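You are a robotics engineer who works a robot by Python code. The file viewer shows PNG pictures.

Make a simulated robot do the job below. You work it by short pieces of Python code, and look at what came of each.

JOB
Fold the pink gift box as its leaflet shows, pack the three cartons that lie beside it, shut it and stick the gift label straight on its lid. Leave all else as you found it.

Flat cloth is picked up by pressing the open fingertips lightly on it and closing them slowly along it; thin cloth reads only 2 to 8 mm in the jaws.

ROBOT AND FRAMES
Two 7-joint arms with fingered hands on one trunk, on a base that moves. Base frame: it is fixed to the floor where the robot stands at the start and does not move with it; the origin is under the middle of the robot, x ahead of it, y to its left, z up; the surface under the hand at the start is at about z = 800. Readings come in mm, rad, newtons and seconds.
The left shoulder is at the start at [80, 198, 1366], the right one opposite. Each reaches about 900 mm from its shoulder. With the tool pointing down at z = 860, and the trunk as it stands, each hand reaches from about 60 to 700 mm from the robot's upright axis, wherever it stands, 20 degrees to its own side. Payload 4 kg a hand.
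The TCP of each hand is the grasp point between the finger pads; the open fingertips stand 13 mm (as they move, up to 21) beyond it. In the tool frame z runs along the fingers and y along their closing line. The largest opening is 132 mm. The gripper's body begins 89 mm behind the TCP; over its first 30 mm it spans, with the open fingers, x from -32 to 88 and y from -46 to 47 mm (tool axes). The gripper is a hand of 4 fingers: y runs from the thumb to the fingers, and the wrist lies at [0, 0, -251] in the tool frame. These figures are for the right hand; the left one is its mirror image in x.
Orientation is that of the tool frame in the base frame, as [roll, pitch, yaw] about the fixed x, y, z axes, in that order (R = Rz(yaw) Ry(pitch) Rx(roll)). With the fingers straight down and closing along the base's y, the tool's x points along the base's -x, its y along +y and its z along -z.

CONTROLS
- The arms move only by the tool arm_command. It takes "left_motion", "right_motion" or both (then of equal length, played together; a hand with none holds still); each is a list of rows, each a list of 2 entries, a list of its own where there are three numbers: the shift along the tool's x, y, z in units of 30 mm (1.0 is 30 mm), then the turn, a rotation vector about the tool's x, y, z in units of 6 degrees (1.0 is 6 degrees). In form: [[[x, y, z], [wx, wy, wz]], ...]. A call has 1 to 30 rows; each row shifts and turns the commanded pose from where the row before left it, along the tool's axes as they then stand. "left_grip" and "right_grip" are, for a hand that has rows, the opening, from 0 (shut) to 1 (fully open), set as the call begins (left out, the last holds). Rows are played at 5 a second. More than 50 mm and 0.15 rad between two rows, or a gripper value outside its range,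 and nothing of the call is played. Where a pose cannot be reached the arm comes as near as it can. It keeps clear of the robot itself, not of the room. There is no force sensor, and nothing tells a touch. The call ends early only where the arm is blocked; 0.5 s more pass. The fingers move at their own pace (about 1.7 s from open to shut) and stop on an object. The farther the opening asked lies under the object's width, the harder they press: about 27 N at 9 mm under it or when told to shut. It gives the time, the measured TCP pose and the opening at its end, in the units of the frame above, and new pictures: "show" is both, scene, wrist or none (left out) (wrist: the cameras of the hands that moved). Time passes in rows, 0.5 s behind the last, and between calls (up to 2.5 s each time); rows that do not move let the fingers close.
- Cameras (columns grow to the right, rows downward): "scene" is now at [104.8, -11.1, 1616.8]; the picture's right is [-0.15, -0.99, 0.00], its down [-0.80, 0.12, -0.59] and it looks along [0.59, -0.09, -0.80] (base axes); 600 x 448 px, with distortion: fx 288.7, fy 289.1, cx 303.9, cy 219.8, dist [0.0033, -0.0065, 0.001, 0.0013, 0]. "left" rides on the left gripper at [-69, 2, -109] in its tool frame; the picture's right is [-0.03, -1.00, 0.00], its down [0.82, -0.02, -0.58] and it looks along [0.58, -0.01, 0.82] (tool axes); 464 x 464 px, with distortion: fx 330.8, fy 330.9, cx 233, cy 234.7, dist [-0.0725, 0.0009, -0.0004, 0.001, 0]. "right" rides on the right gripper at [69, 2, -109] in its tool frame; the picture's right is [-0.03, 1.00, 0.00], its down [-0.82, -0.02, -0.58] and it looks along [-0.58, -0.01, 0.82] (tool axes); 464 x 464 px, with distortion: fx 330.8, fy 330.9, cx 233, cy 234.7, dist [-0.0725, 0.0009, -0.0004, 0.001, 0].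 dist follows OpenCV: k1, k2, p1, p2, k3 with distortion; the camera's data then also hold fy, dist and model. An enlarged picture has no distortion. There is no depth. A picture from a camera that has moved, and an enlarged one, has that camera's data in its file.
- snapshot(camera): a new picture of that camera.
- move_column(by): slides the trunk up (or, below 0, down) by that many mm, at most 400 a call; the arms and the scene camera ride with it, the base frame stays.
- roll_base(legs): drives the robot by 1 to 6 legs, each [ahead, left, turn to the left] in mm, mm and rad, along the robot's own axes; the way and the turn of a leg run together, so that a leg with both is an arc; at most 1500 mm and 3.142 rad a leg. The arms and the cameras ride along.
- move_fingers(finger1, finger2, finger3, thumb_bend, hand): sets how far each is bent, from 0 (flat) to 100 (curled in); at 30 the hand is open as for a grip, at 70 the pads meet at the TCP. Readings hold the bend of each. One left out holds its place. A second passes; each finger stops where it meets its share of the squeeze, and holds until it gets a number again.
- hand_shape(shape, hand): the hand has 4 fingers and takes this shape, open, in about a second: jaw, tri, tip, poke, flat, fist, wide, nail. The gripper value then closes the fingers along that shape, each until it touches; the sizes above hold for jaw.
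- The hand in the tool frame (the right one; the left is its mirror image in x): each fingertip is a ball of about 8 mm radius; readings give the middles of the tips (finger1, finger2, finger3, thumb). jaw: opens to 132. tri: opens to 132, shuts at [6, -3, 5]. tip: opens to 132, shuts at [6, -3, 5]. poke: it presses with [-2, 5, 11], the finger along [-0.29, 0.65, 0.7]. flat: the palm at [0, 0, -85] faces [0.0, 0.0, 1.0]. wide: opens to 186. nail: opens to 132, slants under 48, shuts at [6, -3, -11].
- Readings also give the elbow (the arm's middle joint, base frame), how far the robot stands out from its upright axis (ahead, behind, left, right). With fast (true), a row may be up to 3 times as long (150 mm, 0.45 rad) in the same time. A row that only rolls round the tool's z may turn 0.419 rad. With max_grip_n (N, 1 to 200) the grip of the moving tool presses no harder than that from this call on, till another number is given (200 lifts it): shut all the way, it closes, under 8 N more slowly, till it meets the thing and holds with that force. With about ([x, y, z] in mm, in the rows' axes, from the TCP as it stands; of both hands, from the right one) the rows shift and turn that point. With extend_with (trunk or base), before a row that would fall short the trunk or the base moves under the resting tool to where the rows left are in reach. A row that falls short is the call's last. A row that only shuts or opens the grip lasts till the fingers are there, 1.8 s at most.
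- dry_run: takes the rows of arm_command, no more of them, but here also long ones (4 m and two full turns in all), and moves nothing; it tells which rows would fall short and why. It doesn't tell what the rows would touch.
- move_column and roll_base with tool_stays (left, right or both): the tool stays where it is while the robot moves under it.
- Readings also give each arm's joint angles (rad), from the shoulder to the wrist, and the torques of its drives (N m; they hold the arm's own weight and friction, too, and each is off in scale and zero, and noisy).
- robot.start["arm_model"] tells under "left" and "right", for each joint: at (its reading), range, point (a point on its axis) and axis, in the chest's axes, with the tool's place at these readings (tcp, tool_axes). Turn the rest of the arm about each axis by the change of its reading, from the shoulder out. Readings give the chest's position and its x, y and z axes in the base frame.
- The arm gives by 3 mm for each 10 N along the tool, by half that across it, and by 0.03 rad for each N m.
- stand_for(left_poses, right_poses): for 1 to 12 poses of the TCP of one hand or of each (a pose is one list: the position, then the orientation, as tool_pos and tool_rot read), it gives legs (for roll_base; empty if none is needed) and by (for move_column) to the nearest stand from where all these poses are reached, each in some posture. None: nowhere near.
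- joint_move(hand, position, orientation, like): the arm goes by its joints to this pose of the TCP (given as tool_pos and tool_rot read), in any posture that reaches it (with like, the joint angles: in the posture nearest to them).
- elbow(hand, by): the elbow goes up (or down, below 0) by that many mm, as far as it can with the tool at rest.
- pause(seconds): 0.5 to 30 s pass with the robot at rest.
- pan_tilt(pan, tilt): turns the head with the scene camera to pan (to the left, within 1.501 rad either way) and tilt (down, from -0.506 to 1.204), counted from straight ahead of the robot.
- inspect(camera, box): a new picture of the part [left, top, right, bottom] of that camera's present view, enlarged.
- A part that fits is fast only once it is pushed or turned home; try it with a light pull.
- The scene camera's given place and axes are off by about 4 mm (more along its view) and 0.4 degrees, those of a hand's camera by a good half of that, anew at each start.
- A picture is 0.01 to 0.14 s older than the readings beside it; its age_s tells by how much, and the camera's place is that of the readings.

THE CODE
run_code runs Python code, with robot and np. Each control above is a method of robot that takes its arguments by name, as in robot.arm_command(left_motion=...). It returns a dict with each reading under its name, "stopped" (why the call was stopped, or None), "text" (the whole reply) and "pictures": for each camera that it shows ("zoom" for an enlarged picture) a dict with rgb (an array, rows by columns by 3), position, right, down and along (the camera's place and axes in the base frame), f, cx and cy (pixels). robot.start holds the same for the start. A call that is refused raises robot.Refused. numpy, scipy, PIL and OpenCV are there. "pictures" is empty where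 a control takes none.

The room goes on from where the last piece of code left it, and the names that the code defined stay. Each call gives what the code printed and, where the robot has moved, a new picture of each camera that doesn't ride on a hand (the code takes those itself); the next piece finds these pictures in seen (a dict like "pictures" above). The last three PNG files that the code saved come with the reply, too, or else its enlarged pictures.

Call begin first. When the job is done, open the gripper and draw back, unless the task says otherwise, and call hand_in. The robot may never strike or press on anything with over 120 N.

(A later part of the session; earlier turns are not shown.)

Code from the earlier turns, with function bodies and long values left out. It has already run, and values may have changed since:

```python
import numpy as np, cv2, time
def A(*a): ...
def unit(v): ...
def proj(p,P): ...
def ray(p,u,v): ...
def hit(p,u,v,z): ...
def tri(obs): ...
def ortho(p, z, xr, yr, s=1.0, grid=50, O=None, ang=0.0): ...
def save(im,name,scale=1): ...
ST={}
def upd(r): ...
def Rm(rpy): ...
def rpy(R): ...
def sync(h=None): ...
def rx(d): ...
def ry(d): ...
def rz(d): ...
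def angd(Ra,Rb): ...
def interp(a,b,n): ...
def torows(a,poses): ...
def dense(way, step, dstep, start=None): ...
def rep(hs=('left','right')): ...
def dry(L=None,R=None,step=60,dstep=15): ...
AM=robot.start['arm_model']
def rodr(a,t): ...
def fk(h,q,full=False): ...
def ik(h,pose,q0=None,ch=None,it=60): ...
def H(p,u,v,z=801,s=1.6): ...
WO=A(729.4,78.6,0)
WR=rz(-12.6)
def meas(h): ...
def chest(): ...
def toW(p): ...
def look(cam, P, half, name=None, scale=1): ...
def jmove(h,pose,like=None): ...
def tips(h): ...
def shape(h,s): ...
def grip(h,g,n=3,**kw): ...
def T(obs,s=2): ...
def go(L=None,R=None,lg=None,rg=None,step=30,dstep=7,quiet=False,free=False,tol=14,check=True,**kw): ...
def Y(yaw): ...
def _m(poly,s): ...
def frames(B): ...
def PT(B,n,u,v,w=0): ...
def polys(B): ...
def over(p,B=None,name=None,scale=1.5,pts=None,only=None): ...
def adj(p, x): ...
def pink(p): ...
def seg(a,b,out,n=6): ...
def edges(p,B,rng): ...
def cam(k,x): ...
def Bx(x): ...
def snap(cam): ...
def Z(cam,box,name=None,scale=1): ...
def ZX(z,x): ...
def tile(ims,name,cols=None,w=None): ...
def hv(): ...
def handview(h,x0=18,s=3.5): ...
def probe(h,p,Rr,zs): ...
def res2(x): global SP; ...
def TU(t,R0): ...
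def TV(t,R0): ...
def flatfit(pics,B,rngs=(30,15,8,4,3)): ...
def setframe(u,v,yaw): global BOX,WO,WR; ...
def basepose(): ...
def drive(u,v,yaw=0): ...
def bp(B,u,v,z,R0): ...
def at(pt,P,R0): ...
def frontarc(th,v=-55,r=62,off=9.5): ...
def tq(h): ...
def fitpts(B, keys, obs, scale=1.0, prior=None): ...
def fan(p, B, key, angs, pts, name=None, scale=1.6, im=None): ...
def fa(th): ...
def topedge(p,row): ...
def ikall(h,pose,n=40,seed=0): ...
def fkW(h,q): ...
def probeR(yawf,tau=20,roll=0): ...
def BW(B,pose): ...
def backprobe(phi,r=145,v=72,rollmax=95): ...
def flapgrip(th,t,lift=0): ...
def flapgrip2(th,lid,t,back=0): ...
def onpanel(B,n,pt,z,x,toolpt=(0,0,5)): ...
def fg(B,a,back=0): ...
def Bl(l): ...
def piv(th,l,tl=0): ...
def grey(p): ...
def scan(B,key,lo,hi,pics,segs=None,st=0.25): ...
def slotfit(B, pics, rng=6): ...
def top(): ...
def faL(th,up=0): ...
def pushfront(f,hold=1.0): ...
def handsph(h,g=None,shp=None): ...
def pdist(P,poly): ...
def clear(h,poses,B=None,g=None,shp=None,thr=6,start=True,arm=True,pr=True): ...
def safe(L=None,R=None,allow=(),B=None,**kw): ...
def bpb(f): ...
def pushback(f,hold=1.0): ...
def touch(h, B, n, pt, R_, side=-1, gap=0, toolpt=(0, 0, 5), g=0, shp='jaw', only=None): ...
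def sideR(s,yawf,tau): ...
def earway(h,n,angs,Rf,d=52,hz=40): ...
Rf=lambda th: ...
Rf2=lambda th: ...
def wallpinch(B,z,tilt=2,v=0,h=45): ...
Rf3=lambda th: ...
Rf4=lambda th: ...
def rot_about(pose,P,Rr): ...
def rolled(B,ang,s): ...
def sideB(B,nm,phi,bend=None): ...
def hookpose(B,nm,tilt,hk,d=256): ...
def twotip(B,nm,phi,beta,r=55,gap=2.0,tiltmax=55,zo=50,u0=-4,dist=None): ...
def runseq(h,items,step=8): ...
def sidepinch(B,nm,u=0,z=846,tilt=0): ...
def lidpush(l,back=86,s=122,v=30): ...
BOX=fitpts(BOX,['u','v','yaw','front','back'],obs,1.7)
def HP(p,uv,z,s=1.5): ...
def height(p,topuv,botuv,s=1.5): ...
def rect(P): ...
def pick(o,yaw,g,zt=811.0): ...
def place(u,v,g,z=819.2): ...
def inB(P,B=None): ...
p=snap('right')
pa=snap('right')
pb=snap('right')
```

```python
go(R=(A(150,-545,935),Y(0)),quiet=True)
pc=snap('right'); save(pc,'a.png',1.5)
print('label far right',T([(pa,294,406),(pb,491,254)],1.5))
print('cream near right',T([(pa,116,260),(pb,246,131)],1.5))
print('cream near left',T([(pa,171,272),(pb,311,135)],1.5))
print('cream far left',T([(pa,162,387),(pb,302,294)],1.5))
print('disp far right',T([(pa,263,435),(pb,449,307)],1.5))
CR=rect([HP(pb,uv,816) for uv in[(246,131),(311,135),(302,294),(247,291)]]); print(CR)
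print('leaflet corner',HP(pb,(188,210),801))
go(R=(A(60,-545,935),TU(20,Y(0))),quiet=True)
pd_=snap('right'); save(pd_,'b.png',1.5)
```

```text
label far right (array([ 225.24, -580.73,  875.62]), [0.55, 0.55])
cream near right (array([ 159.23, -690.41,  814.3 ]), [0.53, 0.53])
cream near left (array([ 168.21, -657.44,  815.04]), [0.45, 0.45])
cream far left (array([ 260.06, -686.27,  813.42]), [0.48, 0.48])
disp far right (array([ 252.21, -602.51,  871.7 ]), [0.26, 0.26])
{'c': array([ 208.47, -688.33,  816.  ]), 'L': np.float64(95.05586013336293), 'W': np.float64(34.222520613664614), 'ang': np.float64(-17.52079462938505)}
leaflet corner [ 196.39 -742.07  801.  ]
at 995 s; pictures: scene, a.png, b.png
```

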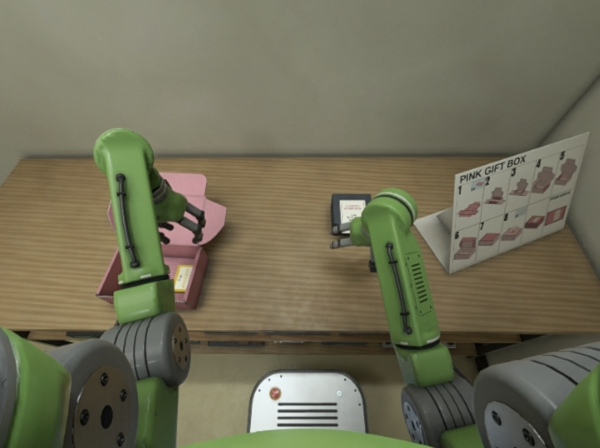

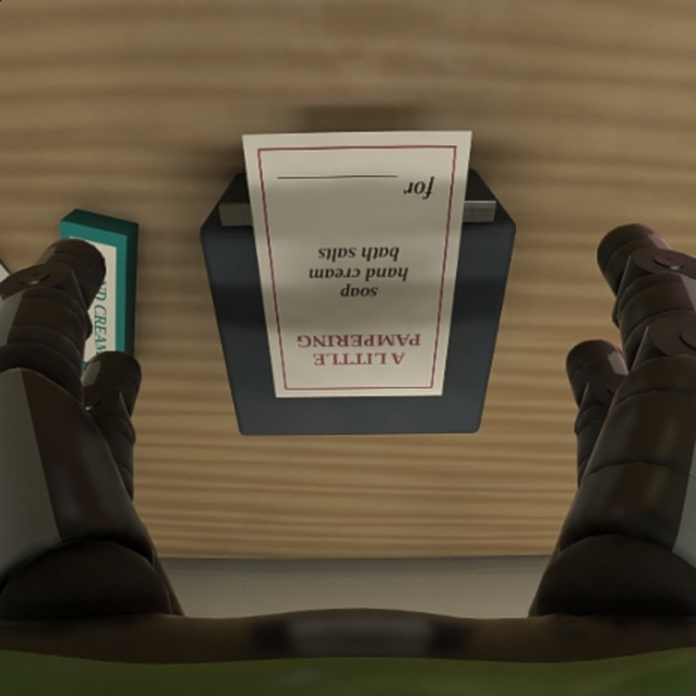

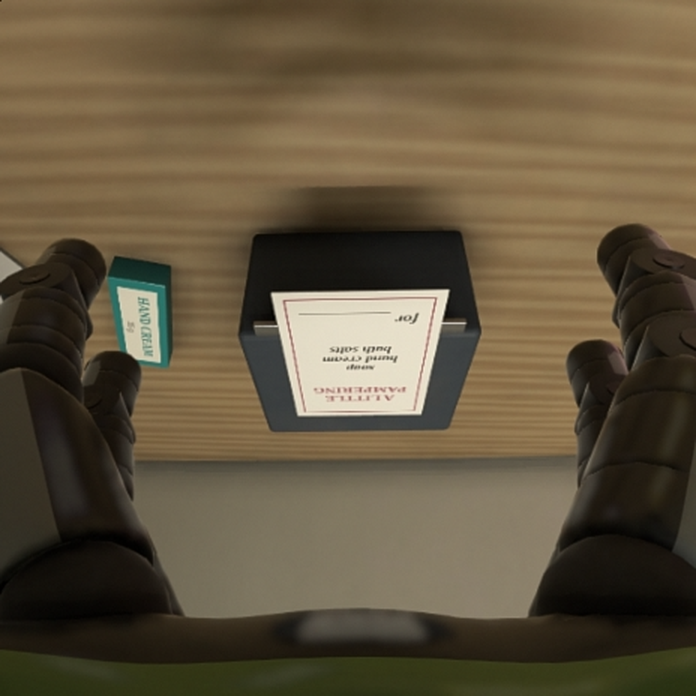

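```python
LB={}
LB['nr']=T([(pa,272.5,210),(pc,242,134.5),(pd_,271,292)],1.5)
LB['nl']=T([(pa,445,207),(pc,472,130.5),(pd_,450,289)],1.5)
LB['fr']=T([(pa,294,406),(pc,275,397.5),(pd_,298,416),(pb,491,254)],1.5)
LB['fl']=T([(pa,427.5,404),(pc,441.5,395.5),(pd_,421,415)],1.5)
for k,v in LB.items(): print(k,v)
print('bar r',T([(pa,253,258),(pc,218.5,203),(pd_,254,321)],1.5),'bar l',T([(pa,465,256),(pc,496,201),(pd_,466,319)],1.5))
print('base r',T([(pa,260,223),(pc,238,173),(pd_,254,235)],1.5))
go(R=[(A(110,-600,975),Y(0)),(A(208.5,-688.3,930),Y(-17.5))],rg=0.38,quiet=True)
go(R=(A(208.5,-688.3,865),Y(-17.5)),step=15,quiet=True)
pe=snap('right'); over(pe,None,'a.png',1.5,pts=[A(208.5,-688.3,815)])
print(meas('right')[0])
```

```text
nr (array([ 111.23, -580.46,  875.62]), [0.78, 0.55, 0.24])
nl (array([ 111.84, -503.91,  875.24]), [0.5, 0.52, 0.1])
fr (array([ 224.77, -581.1 ,  876.66]), [0.86, 0.96, 0.24, 0.51])
fl (array([ 225.83, -504.89,  876.53]), [0.88, 0.61, 0.28])
bar r (array([ 135.48, -592.84,  872.13]), [0.64, 0.77, 0.13]) bar l (array([ 137.13, -491.86,  871.84]), [0.57, 0.31, 0.28])
base r (array([ 143.88, -600.88,  802.82]), [0.39, 0.28, 0.62])
[ 209.33 -688.51  864.3 ]
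at 999 s; pictures: scene, a.png
```

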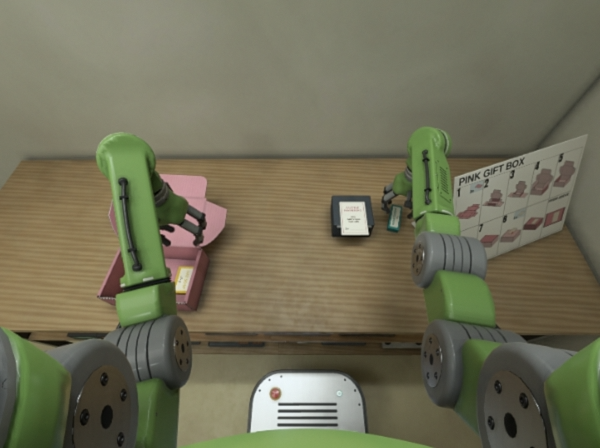

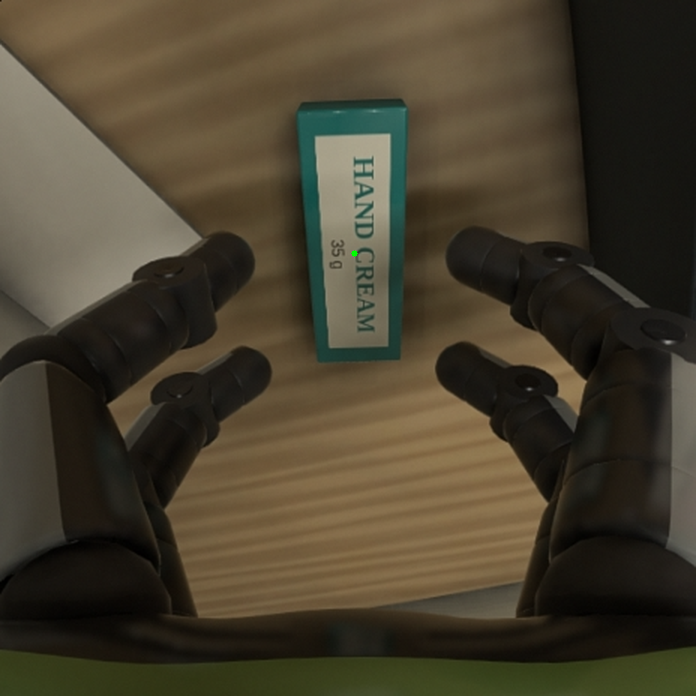

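```python
P=pick(dict(c=A(208.5,-688.2,0)),-17.5,0.38,zt=810.3)
go(R=(A(200,-688,975),Y(-17.5)),step=15,quiet=True)
go(R=(A(62,-460,985),Y(-4)),step=20,quiet=True)
pe=snap('right'); save(pe,'a.png',1.2); rep()
```

```text
right pos [ 209.45 -689.65  815.2 ] err [ 0.95 -1.45 -0.1 ] ang 0.1 w 49.9 q [0.17, 0.45, 0.53, 0.5, 0.56, -1.79, -0.88]
width 29.6 [[18.5, 23.2, 5.2], [-17.6, 23.5, 4.6], [-18.0, -22.0, 5.8], [17.9, -21.8, 5.6]]
  left pos [  42.15 -110.   1002.  ] err [0.58 0.44 0.2 ] ang 0.0 w 51.7 q [0.26, -0.54, 1.68, 0.88, 1.17, -2.72, -0.66]
  right pos [  62.53 -459.1   984.8 ] err [ 0.53  0.9  -0.2 ] ang 0.3 w 29.7 q [-0.35, -0.37, 1.6, 0.73, 1.03, -2.55, -0.12]
at 1010 s; pictures: scene, a.png
```

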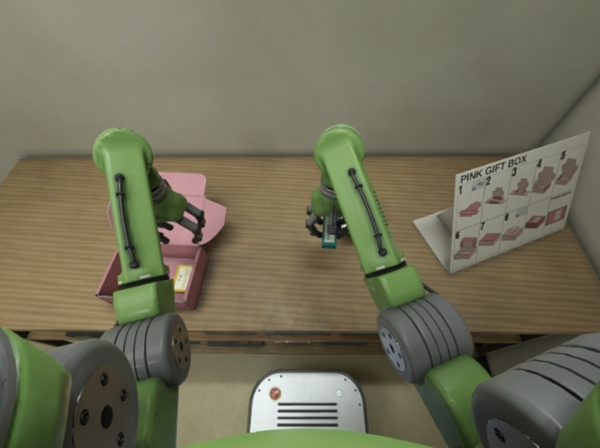

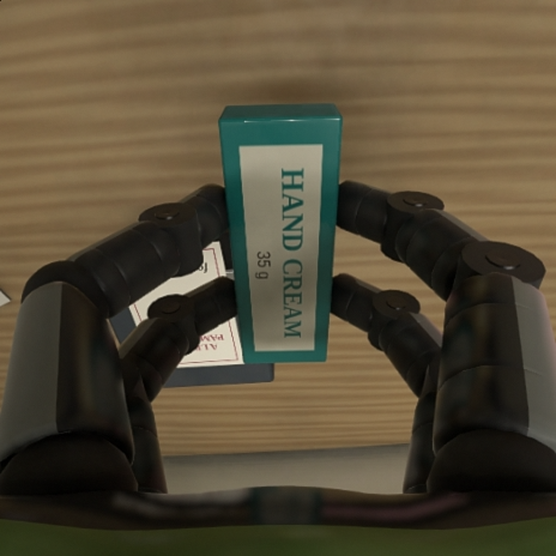

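```python
drive(-460,-400); drive(-460,0); rep()
go(R=BW(BOX,(A(-10,-5,965),Y(0))),quiet=True)
p=snap('right'); over(p,BOX,'a.png',1.5,only=['floor','front','back'])
q=top(); over(q,BOX,'b.png',1.5,only=['front','back','side','lid','dust','tuck'])
```

```text
stopped None
base [-459.4 -404.6    0.1]
stopped None
base [-462.6   -3.5    0.1]
  left pos [ -19.96  289.9  1001.  ] err [0. 0. 0.] ang 0.0 w 51.7 q [0.26, -0.54, 1.68, 0.88, 1.17, -2.72, -0.66]
  right pos [  0.33 -58.16 985.4 ] err [0. 0. 0.] ang 0.0 w 29.7 q [-0.35, -0.37, 1.6, 0.73, 1.03, -2.56, -0.12]
at 1018 s; pictures: scene, a.png, b.png
```

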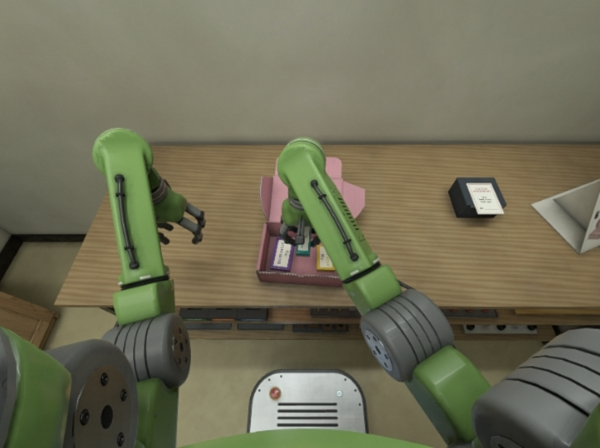

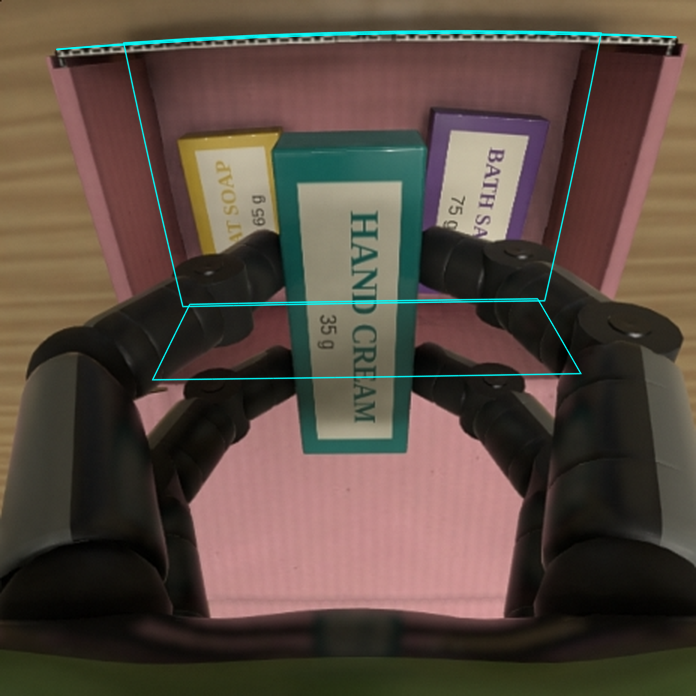

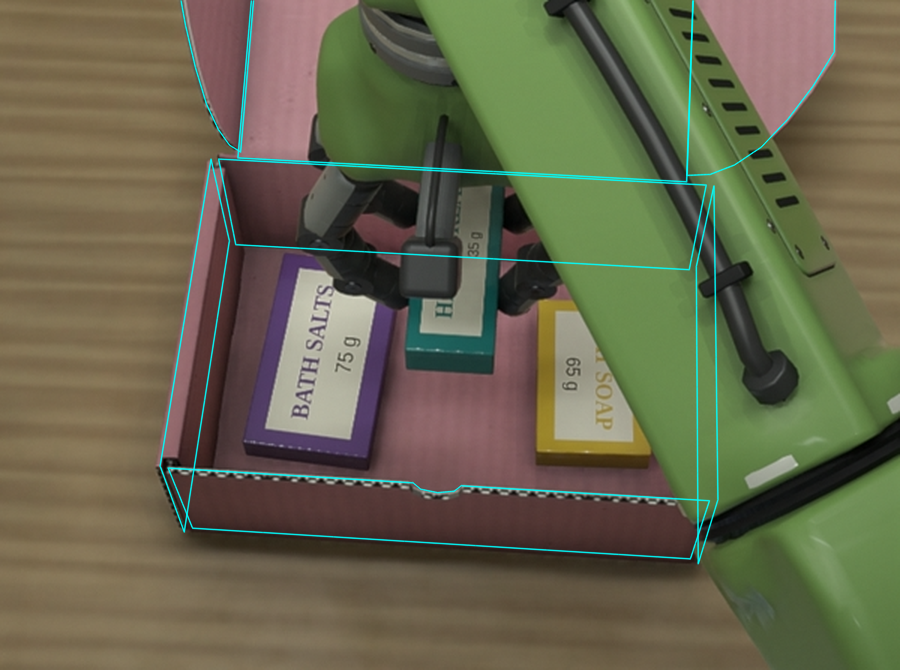

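```python
safe(R=BW(BOX,(A(4,-5,900),Y(-1))),quiet=True,step=15)
safe(R=BW(BOX,(A(4,-5,850),Y(-1))),quiet=True,step=15)
safe(R=BW(BOX,(A(4,-5,822.5),Y(-1))),step=5)
grip('right',0.29,4)
go(R=BW(BOX,(A(4,-5,900),Y(-1))),quiet=True,step=10)
go(R=BW(BOX,(A(-15,0,960),Y(0))),quiet=True,rg=0.9,max_grip_n=200)
p=snap('right'); over(p,None,'a.png',1.5)
```

```text
right pos [  5.51   4.74 822.6 ] err [1.57 2.16 0.1 ] ang 0.4 w 29.7 q [-0.48, -0.17, 1.08, 0.7, 0.64, -1.97, -0.36]
at 1027 s; pictures: scene, a.png
```

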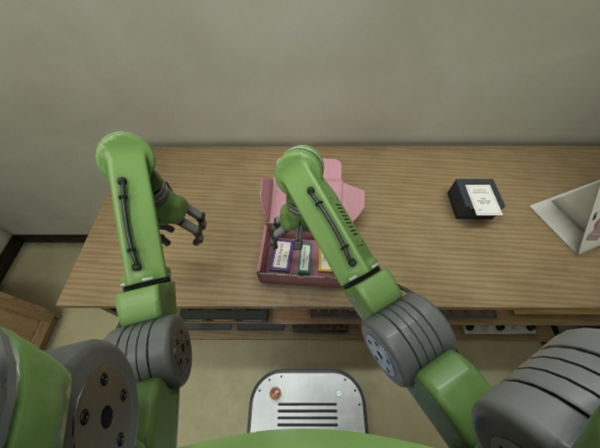

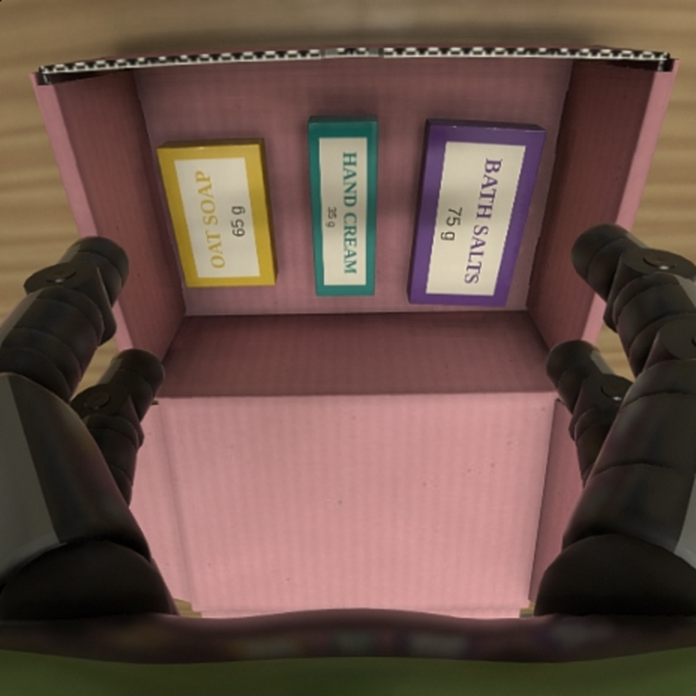

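```python
for nm,z,uvs in (('soap',819,[(157,147),(260,144),(275,285),(187,286)]),('cream',817.5,[(309,122),(377,122),(374,294),(317,295)]),('salts',818.5,[(427,125),(546,130),(507,304),(411,302)])):
    print(nm,[inB(HP(p,uv,z))[:2].round(1).tolist() for uv in uvs])
go(R=[(A(0,-100,1000),Y(0)),(A(20,-300,1000),Y(0))],quiet=True)
q=look('scene',(100,10,880),260); over(q,BOX,'a.png',1.6,only=['front','back','side','lid','dust','tuck'])
for k,lo,hi in(('lid',-80,-50),('dustL',50,90),('dustR',-15,15)): scan(BOX,k,lo,hi,[q])
```

```text
soap [[-33.3, -99.0], [-32.9, -47.2], [45.4, -47.6], [44.8, -99.2]]
cream [[-42.2, -22.5], [-41.5, 10.4], [53.2, 9.8], [53.3, -23.8]]
salts [[-40.0, 34.6], [-37.6, 93.3], [60.6, 89.2], [58.4, 31.7]]
lid -72.9 score 0.34 median 0.00
dustL 70.9 score 0.39 median 0.06
dustR -13.1 score 0.30 median 0.17
at 1030 s; pictures: scene, a.png
```

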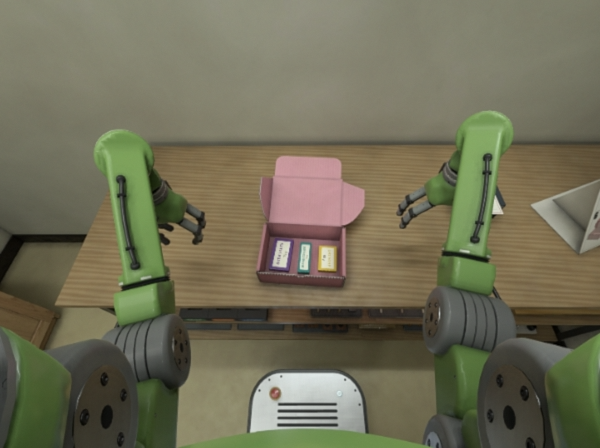

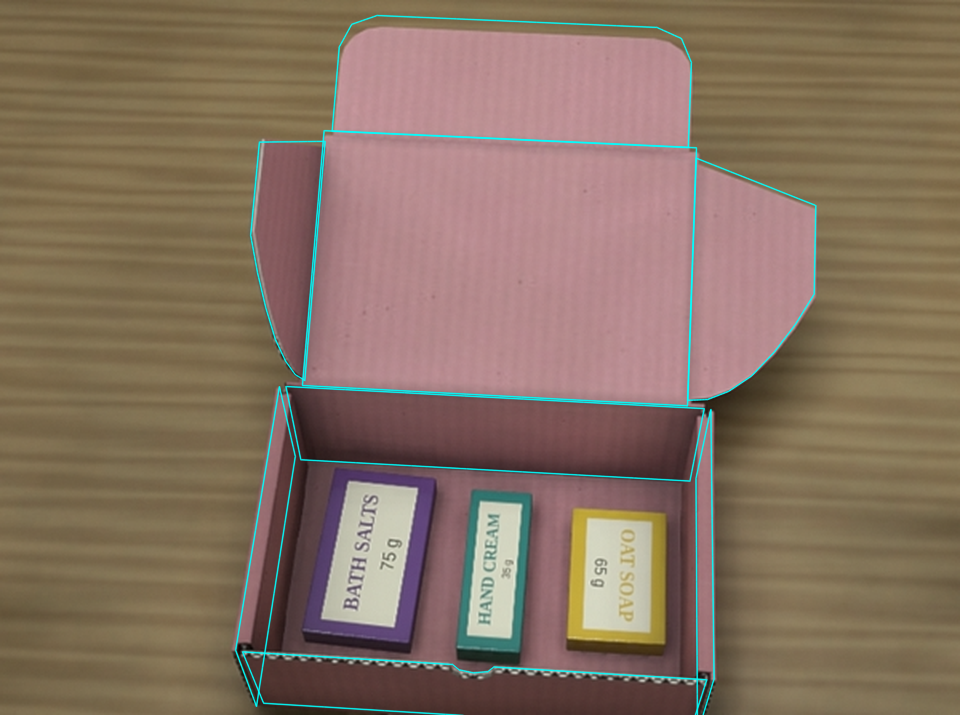

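```python
BOX['lid']=-72.9
w=[(A(20,-250,1000),Y(45)),BW(BOX,(A(2,-72,960),Y(90)))]
safe(R=w,rg=0.72,quiet=True)
clear('right',[BW(BOX,(A(2,-72,818.5),Y(90)))],thr=10)
print(ST['right_fingertips'],ST['right_width'])
p=snap('right'); over(p,BOX,'a.png',1.5,only=['front','back'])
```

```text
clear right {'rimR': (7.8, 'prox3', '14/15'), 'inR': (7.6, 'prox3', '14/15'), 'back': (4.1, 'prox2', '15/15'), 'lid': (4.3, 'prox2', '14/15'), 'front': (7.6, 'mid0', '15/15'), 'floor': (3.3, 'tip0', '15/15'), 'table': (5.8, 'tip0', '15/15')}
[[18.0, 56.4, 4.4], [-18.0, 54.7, 4.7], [-17.2, -55.1, 4.6], [18.5, -54.8, 5.8]] 91.5
at 1034 s; pictures: scene, a.png
```

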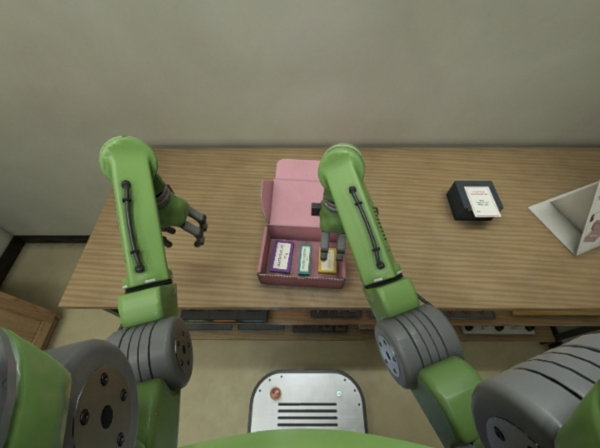

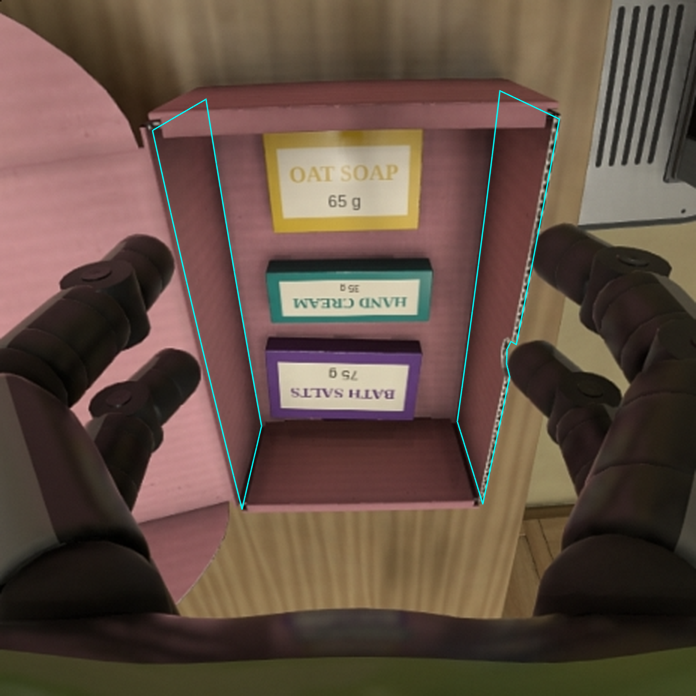

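```python
go(R=BW(BOX,(A(3,-72,900),Y(90))),quiet=True,step=15)
go(R=BW(BOX,(A(3,-72,845),Y(90))),step=10)
go(R=BW(BOX,(A(3,-72,819),Y(90))),step=6)
grip('right',0,8,max_grip_n=6); print(ST['right_width'])
go(R=BW(BOX,(A(3,-60,820),Y(90))),step=4)
grip('right',0.71,4)
go(R=BW(BOX,(A(2,-60,960),Y(90))),quiet=True,step=12)
grip('right',0.71,1,max_grip_n=200)
p=snap('right'); over(p,BOX,'a.png',1.5,only=['front','back'])
```

```text
right pos [ -0.53 -65.04 844.6 ] err [ 1.17 -0.84 -0.4 ] ang 0.2 w 91.5 q [-0.34, -0.26, 0.97, 1.03, 0.76, -2.17, -1.98]
  right pos [ -2.03 -65.3  816.6 ] err [-0.34 -1.11 -2.4 ] ang 0.2 w 91.5 q [-0.34, -0.22, 0.89, 1.02, 0.7, -2.07, -2.04]
73.4
  right pos [  1.05 -53.69 818.5 ] err [ 1.92 -1.46 -1.5 ] ang 0.2 w 73.4 q [-0.36, -0.21, 0.89, 1.0, 0.7, -2.06, -2.01]
at 1047 s; pictures: scene, a.png
```

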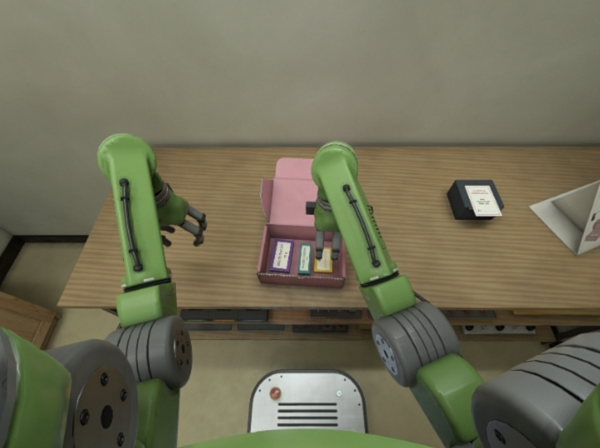

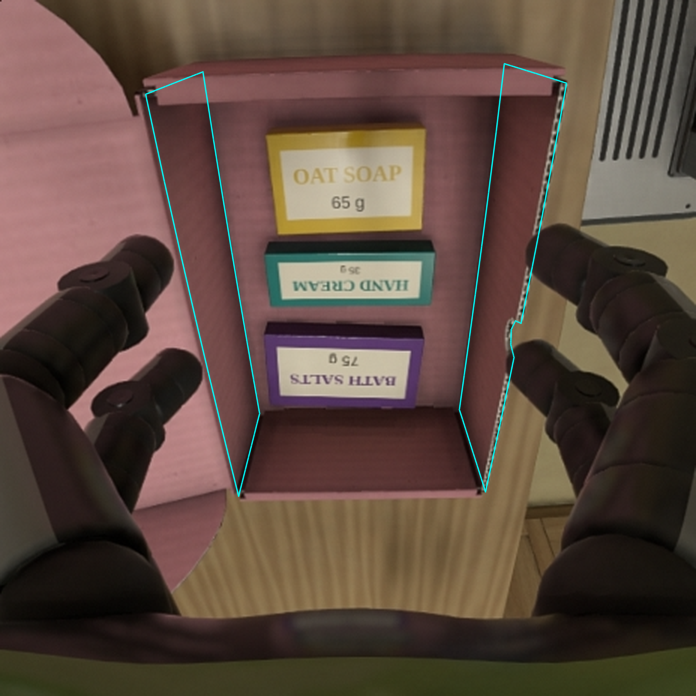

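```python
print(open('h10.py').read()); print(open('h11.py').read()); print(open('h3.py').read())
np.set_printoptions(precision=2)
print(wallpinch(BOX,858)); print(sidepinch(BOX,'L'))
print(AM['right']['range'])
print({k:ST[k] for k in ST if 'stand' in k or 'out' in k})
```

```text
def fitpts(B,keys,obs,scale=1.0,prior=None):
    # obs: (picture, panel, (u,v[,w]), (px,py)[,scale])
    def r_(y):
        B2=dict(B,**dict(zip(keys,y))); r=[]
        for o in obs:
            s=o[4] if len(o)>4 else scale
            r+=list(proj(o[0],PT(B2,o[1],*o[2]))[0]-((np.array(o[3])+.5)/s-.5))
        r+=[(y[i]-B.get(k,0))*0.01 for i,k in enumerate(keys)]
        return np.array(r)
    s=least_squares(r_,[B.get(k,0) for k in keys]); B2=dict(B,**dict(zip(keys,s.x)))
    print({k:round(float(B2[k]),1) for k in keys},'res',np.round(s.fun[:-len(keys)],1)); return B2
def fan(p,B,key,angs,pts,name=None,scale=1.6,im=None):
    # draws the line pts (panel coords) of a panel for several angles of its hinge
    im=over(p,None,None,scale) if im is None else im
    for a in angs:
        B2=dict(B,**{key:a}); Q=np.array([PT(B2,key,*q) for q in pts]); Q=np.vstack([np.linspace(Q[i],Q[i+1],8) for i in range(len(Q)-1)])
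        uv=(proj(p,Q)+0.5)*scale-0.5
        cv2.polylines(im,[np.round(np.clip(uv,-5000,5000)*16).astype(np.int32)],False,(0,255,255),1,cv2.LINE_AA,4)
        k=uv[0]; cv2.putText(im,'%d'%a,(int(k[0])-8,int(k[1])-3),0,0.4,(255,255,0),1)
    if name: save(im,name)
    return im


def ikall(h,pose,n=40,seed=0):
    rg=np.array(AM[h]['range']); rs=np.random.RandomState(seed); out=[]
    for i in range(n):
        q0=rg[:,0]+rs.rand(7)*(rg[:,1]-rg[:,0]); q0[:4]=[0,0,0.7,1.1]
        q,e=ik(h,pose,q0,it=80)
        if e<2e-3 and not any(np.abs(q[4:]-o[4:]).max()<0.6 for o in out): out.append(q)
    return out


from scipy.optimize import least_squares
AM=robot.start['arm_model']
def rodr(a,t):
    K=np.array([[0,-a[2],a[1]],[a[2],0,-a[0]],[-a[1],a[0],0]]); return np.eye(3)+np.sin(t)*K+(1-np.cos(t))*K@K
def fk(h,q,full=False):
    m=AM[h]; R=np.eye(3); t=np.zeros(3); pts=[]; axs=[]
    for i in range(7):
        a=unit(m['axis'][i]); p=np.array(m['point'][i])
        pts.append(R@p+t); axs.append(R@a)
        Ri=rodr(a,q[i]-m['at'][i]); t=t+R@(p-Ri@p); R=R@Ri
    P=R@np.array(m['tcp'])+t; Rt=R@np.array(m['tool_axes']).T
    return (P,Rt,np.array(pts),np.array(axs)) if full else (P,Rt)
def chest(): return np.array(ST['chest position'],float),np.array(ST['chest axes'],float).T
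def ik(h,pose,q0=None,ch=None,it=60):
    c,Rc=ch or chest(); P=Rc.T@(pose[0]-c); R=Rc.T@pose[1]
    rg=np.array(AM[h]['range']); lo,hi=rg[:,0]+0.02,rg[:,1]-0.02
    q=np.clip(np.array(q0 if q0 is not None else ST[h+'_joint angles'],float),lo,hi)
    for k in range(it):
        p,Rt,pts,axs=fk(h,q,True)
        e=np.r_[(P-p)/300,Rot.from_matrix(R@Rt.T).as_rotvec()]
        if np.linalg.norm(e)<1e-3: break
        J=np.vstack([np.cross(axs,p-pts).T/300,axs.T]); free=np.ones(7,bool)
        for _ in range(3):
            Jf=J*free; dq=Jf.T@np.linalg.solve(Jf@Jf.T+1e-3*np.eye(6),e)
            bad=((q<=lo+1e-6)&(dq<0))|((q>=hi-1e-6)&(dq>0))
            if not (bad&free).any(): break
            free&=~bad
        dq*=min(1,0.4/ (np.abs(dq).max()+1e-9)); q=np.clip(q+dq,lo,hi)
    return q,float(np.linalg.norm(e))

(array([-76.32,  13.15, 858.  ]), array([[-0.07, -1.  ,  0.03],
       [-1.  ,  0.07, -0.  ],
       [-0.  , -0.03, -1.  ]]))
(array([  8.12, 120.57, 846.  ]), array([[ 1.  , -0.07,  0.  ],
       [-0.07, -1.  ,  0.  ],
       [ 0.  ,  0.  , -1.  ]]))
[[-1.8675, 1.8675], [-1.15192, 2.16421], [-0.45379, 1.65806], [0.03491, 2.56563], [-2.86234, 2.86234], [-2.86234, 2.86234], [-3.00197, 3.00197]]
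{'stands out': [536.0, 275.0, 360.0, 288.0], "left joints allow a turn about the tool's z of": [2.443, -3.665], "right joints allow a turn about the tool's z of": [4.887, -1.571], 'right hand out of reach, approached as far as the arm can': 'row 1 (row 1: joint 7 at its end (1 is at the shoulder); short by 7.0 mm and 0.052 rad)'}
at 1047 s; pictures: none, as the robot has not moved
```

```python
def tuckpinch(B,ins=20,d=40,sx=1,off=0):
    Rr,t=frames(B)['tuck']; R_=Rr@ZX((0,1,0),(sx,0,0))
    return (Rr@A(296+d,-99+ins,-1.2+off)+t-R_@A(0,0,5),R_)
c0,Rc0=chest(); print(c0)
for sx in(1,-1):
  for cu,cv,cz in((-402,-60,1337),(-402,-60,1260),(-402,-60,1220),(-402,-120,1230)):
    ch=(A(cu,cv,cz),np.eye(3)); out=[]
    q=np.array([-0.3,-0.1,1.0,0.6,0.7,-1.8,-0.3 if sx<0 else 2.0])
    for th in(0,30,60,100):
        ps=tuckpinch(dict(BOX,tuck=th),sx=sx); q,e=ik('right',ps,q,ch,it=100); out.append((th,round(e,3),q.round(2).tolist()))
    print(sx,cu,cv,cz); [print('   ',o) for o in out]
for th in(0,60,90,100,110):
    B2=dict(BOX,tuck=th); clear('right',[tuckpinch(B2)],[B2],g=0,thr=12,arm=False)
```

```text
[-460.14   -0.07 1345.3 ]
1 -402 -60 1337
    (0, 0.167, [0.16, 1.15, -0.32, 0.05, 2.17, -1.99, 1.27])
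    (30, 0.106, [0.16, 1.16, -0.32, 0.05, 2.17, -2.0, 0.76])
    (60, 0.033, [0.16, 0.79, -0.13, 0.54, 2.21, -2.02, 0.55])
    (100, 0.001, [0.16, 0.71, -0.14, 0.65, 2.22, -2.04, -0.1])
1 -402 -60 1260
    (0, 0.026, [0.16, 0.97, -0.18, 0.41, 2.21, -2.02, 1.61])
    (30, 0.0, [0.16, 0.82, -0.11, 0.64, 2.23, -2.03, 1.25])
    (60, 0.0, [0.16, 0.68, -0.06, 0.87, 2.25, -2.04, 0.86])
    (100, 0.001, [0.16, 0.55, -0.04, 1.06, 2.26, -2.05, 0.25])
1 -402 -60 1220
    (0, 0.001, [0.16, 0.8, 0.34, 0.08, 2.22, -2.03, 1.62])
    (30, 0.0, [0.16, 0.6, 0.58, 0.16, 2.23, -2.03, 1.22])
    (60, 0.001, [0.16, 0.42, 0.71, 0.33, 2.24, -2.04, 0.82])
    (100, 0.0, [0.16, 0.25, 0.73, 0.56, 2.26, -2.05, 0.22])
1 -402 -120 1230
    (0, 0.0, [0.05, 0.75, 0.35, 0.12, 2.18, -1.88, 1.56])
    (30, 0.0, [0.05, 0.56, 0.55, 0.24, 2.18, -1.88, 1.16])
    (60, 0.001, [0.05, 0.39, 0.66, 0.42, 2.17, -1.88, 0.75])
    (100, 0.0, [0.05, 0.25, 0.67, 0.64, 2.17, -1.88, 0.14])
-1 -402 -60 1337
    (0, 0.176, [0.16, 0.78, -0.13, 0.53, 2.2, -2.02, -1.56])
    (30, 0.1, [0.16, 0.69, -0.08, 0.67, 2.21, -2.01, -1.98])
    (60, 0.043, [0.16, 0.99, -0.23, 0.27, 2.2, -2.02, -2.76])
    (100, 0.111, [0.18, 0.73, -0.43, 1.14, 2.2, -2.06, -2.98])
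-1 -402 -60 1260
    (0, 0.023, [0.16, 1.13, -0.26, 0.2, 2.2, -2.01, -1.67])
    (30, 0.0, [0.16, 1.3, -0.37, 0.05, 2.19, -2.02, -2.28])
    (60, 0.046, [0.16, 1.35, -0.43, 0.05, 2.21, -2.06, -2.8])
    (100, 0.361, [0.22, 1.38, -0.43, 0.05, 2.44, -2.49, -2.98])
-1 -402 -60 1220
    (0, 0.0, [0.16, 0.77, 0.32, 0.17, 2.22, -2.03, -1.47])
    (30, 0.0, [0.16, 0.58, 0.5, 0.31, 2.24, -2.04, -1.86])
    (60, 0.001, [0.16, 0.43, 0.59, 0.49, 2.25, -2.04, -2.26])
    (100, 0.001, [0.16, 0.29, 0.59, 0.72, 2.26, -2.05, -2.87])
-1 -402 -120 1230
    (0, 0.0, [0.05, 0.73, 0.32, 0.21, 2.18, -1.88, -1.55])
    (30, 0.0, [0.05, 0.56, 0.48, 0.36, 2.18, -1.88, -1.94])
    (60, 0.0, [0.05, 0.41, 0.55, 0.55, 2.17, -1.88, -2.35])
    (100, 0.0, [0.05, 0.28, 0.55, 0.76, 2.17, -1.88, -2.96])
clear right {'tuck': (-1.2, 'tip3', '1/1')}
clear right {'tuck': (-1.2, 'tip2', '1/1')}
clear right {'lid': (12.0, 'mid2', '1/1'), 'tuck': (-1.2, 'tip1', '1/1'), 'dustR': (9.5, 'body', '1/1')}
clear right {'lid': (7.1, 'mid2', '1/1'), 'tuck': (-1.2, 'tip0', '1/1'), 'dustR': (4.1, 'prox2', '1/1')}
clear right {'lid': (1.7, 'mid2', '1/1'), 'tuck': (-1.2, 'tip0', '1/1'), 'dustR': (-3.3, 'prox2', '1/1')}
at 1047 s; pictures: none, as the robot has not moved
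```

```python
safe(R=[(A(10,-120,1000),Y(45)),(A(30,-200,1010),Y(0))],L=(A(10,390,1000),Y(180)),rg=0.3,quiet=True)
drive(-404,-95); rep()
r=upd(robot.move_column(by=-115,tool_stays='both')); print(r['stopped']); sync('left'); sync('right'); rep(); print(chest()[0])
```

```text
stopped None
base [-407.2  -94.8    0. ]
  left pos [  65.78  301.27 1000.2 ] err [0. 0. 0.] ang 0.0 w 51.7 q [0.46, -0.18, 1.44, 0.72, 1.09, -2.62, -0.95]
  right pos [  67.15 -208.66 1000.2 ] err [0. 0. 0.] ang 0.0 w 40.8 q [-0.2, -0.39, 1.57, 0.82, 1.1, -2.64, -1.06]
None
  left pos [  66.74  300.46 1002.5 ] err [0. 0. 0.] ang 0.0 w 51.7 q [0.46, -0.18, 1.45, 0.72, 1.13, -2.67, -0.91]
  right pos [  67.85 -209.35 1000.6 ] err [0. 0. 0.] ang 0.0 w 40.8 q [-0.2, -0.38, 1.57, 0.83, 1.15, -2.7, -1.01]
[-400.75  -90.03 1338.2 ]
at 1053 s; pictures: scene
```

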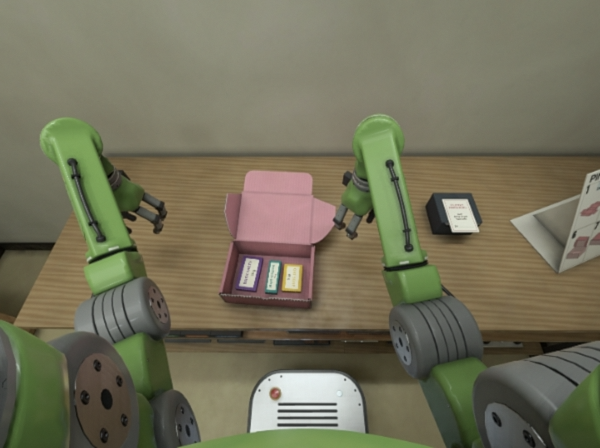

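```python
_dense=dense
def dense(way,step,dstep,start=None):
    N=max(len(w) for w in way.values())
    return _dense({h:list(w)+[w[-1]]*(N-len(w)) for h,w in way.items()},step,dstep,start)
RUP=rz(BOX['yaw'])@ZX((0,1,0),(0,0,1))
w=[(A(90,-220,1010),Y(0)),(A(120,-200,1040),TV(40,Y(-40))),(A(150,-200,1100),RUP)]
safe(R=w,L=(A(90,290,1060),TU(35,Y(180))),quiet=False)
r=upd(robot.move_column(by=-115)); print(r['stopped']); sync(); rep(); print(chest()[0],ST['right_elbow'])
```

```text
left pos [  90.98  290.07 1058.6 ] err [ 0.98  0.07 -1.4 ] ang 0.2 w 51.7 q [0.6, -0.53, 1.45, 1.36, 1.09, -2.16, -1.26]
  right pos [ 151.3  -203.39 1098.9 ] err [ 1.3  -3.39 -1.1 ] ang 0.1 w 40.8 q [0.35, 0.07, 1.39, 0.02, 2.42, -2.35, 0.78]
None
  left pos [ 89.83 287.79 944.7 ] err [0. 0. 0.] ang 0.0 w 51.7 q [0.6, -0.53, 1.44, 1.37, 1.09, -2.16, -1.26]
  right pos [ 149.22 -203.02  984.  ] err [0. 0. 0.] ang 0.0 w 40.8 q [0.35, 0.07, 1.37, 0.05, 2.42, -2.35, 0.78]
[-402.95  -90.99 1201.6 ] [432.9, 26.2, 1041.4]
at 1061 s; pictures: scene
```

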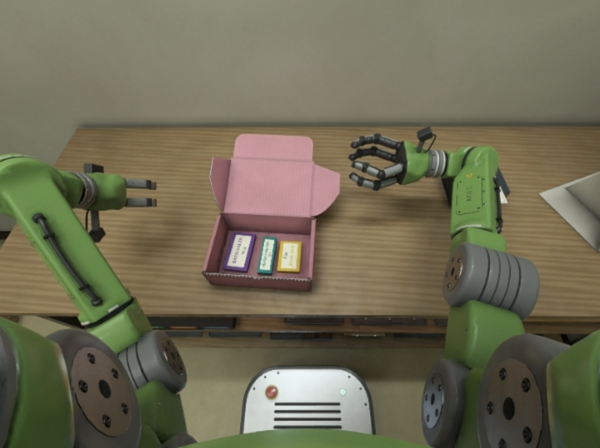

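```python
BOX['tuck']=0
pre=tuckpinch(BOX,ins=-22)
up=(pre[0]+A(0,0,70),pre[1])
safe(R=[(A(190,-160,1010),rz(BOX['yaw'])@ZX((0,1,0),(0.6,0,0.8))),up],step=25)
print(WR.T@(np.array(ST['right_elbow'])-WO))
safe(R=pre,step=12); print(WR.T@(np.array(ST['right_elbow'])-WO))
p=snap('right'); over(p,BOX,'a.png',1.5,only=['lid','tuck','dust'])
pl=snap('left'); over(pl,BOX,'b.png',1.5,only=['lid','tuck','dust'])
```

```text
right pos [ 247.8 -134.9  995.4] err [ 1.17  0.65 -0.69] ang 0.2 w 40.8 q [0.18, 0.55, 0.94, 0.02, 2.26, -2.06, 1.92]
[ -68.47 -331.18 1051.4 ]
  right pos [ 246.8  -134.54  926.1 ] err [0.17 1.01 0.01] ang 0.2 w 40.8 q [0.18, 0.63, 0.68, 0.05, 2.24, -2.06, 1.77]
[ -54.79 -333.78 1028.4 ]
at 1066 s; pictures: scene, a.png, b.png
```

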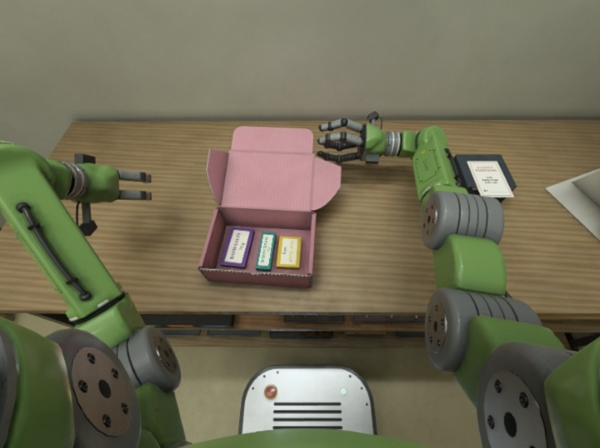

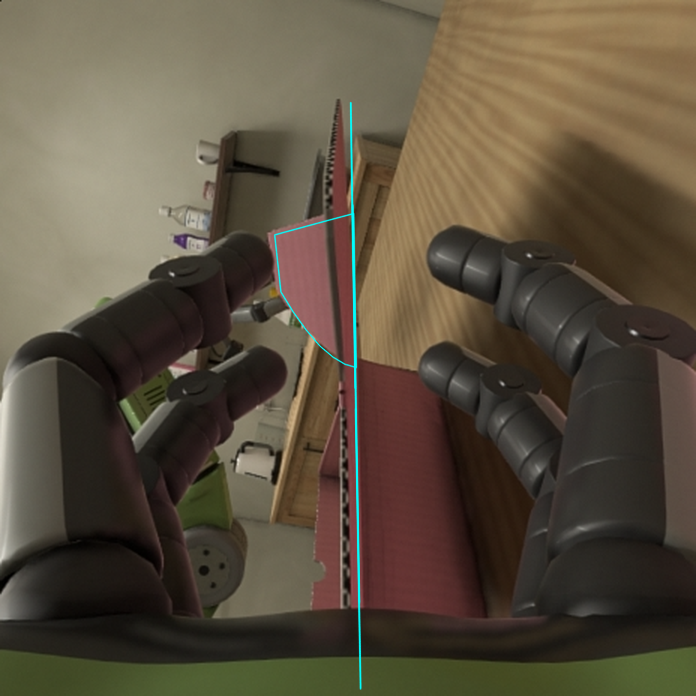

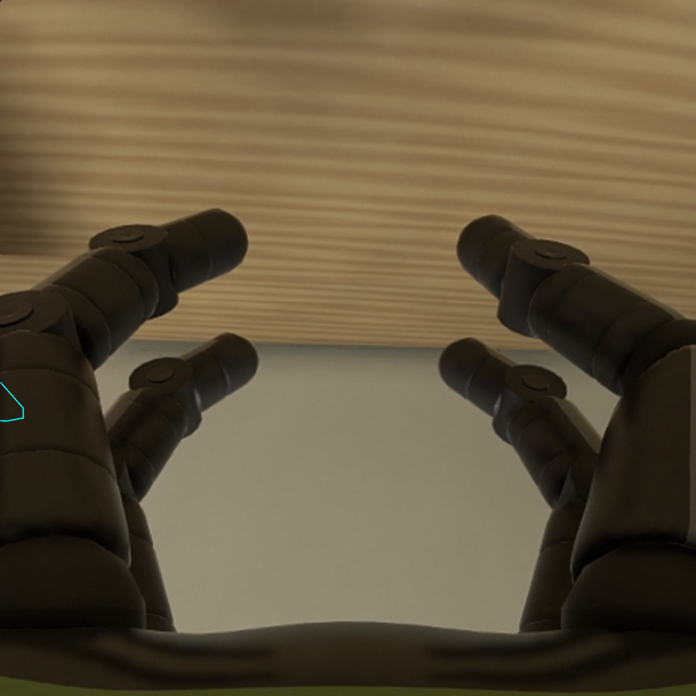

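```python
segs=[('tuck',(300,-99),(346,-99)),('tuck',(346,-99),(360,-93)),('tuck',(366,-79),(366,0)),('dustR',(266,-169.5),(286,-115))]
a=scan(BOX,'lid',-78,-64,[p],segs=segs); BOX['lid']=a
print(scan(BOX,'tuck',-10,10,[p],segs=segs[:3]))
q=look('scene',(100,10,880),260); over(q,BOX,'a.png',1.6,only=['front','back','side','lid','dust','tuck'])
over(p,BOX,'b.png',1.5,only=['lid','tuck','dust'])
```

```text
lid -70.4 score 0.30 median 0.08
tuck -0.1 score 0.28 median 0.15
-0.11802909574266317
at 1066 s; pictures: a.png, b.png
```

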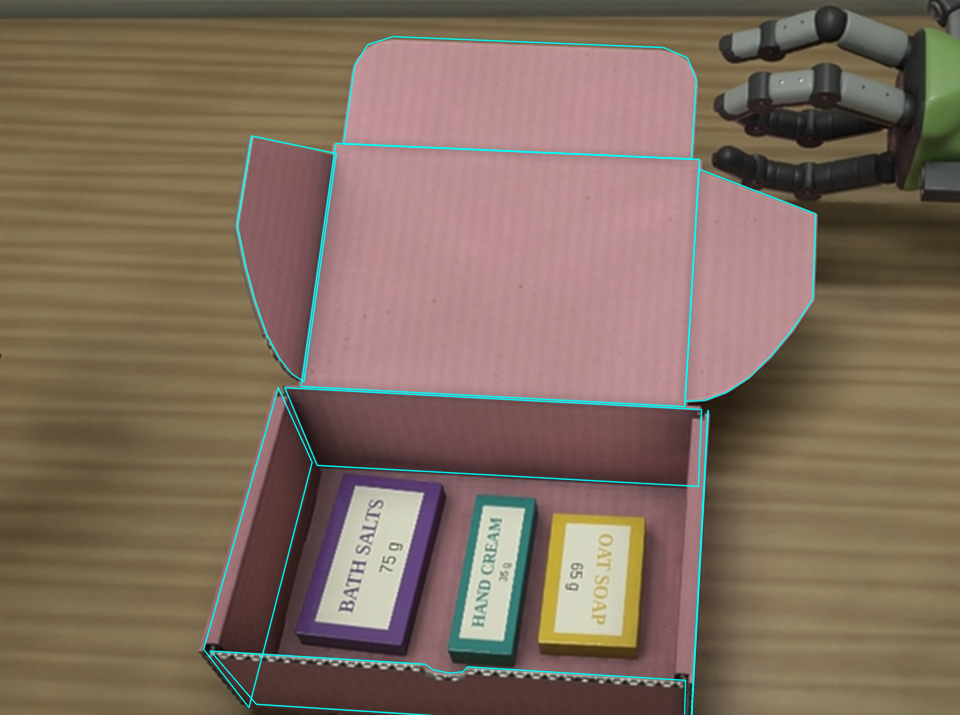

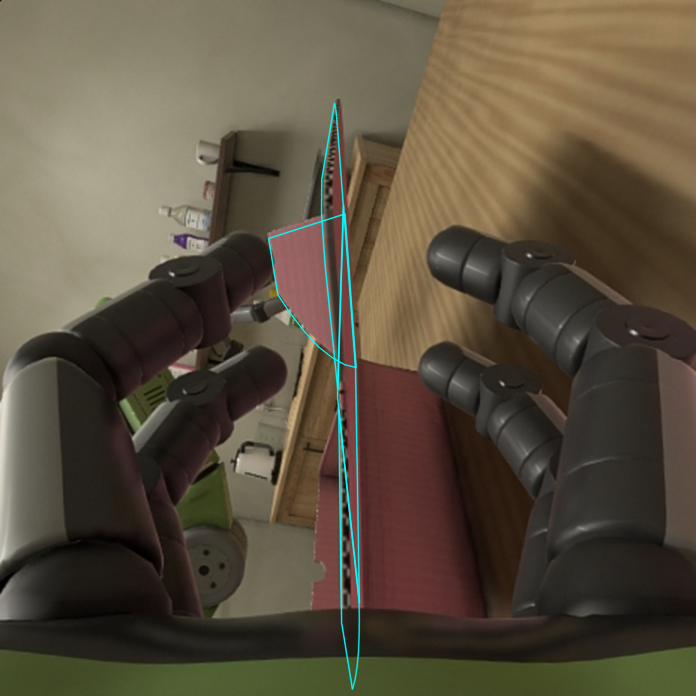

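```python
go(R=tuckpinch(BOX,ins=-22),quiet=True)
go(R=tuckpinch(BOX,ins=22),step=10)
grip('right',0,7); print(ST['right_width'],ST['right_fingertips'])
go(R=[tuckpinch(dict(BOX,tuck=t),ins=22) for t in np.arange(5,41,5)],dstep=5.1)
print(ST['right_width'],ST['right_fingertips'])
B2=dict(BOX,tuck=40)
p=snap('right'); q=look('scene',(100,10,880),260); over(q,B2,'a.png',1.6,only=['front','back','side','lid','dust','tuck'])
over(p,B2,'b.png',1.5,only=['lid','tuck','dust'])
```

```text
right pos [249.57 -90.51 932.7 ] err [ 2.24  0.98 -1.24] ang 0.2 w 40.8 q [0.1, 0.56, 0.71, 0.13, 2.2, -1.95, 1.72]
0.0 [[18.0, 5.7, 5.0], [-19.0, 5.1, 4.6], [-18.0, -6.1, 5.2], [17.8, -5.9, 4.3]]
  right pos [231.23 -89.73 957.4 ] err [0.57 0.61 1.8 ] ang 0.5 w 0.0 q [0.1, 0.39, 0.8, 0.38, 2.2, -1.94, 1.2]
0.0 [[18.2, 8.1, 4.5], [-18.3, 4.9, 5.0], [-17.8, -6.9, 5.2], [18.5, -4.2, 3.3]]
at 1073 s; pictures: scene, a.png, b.png
```

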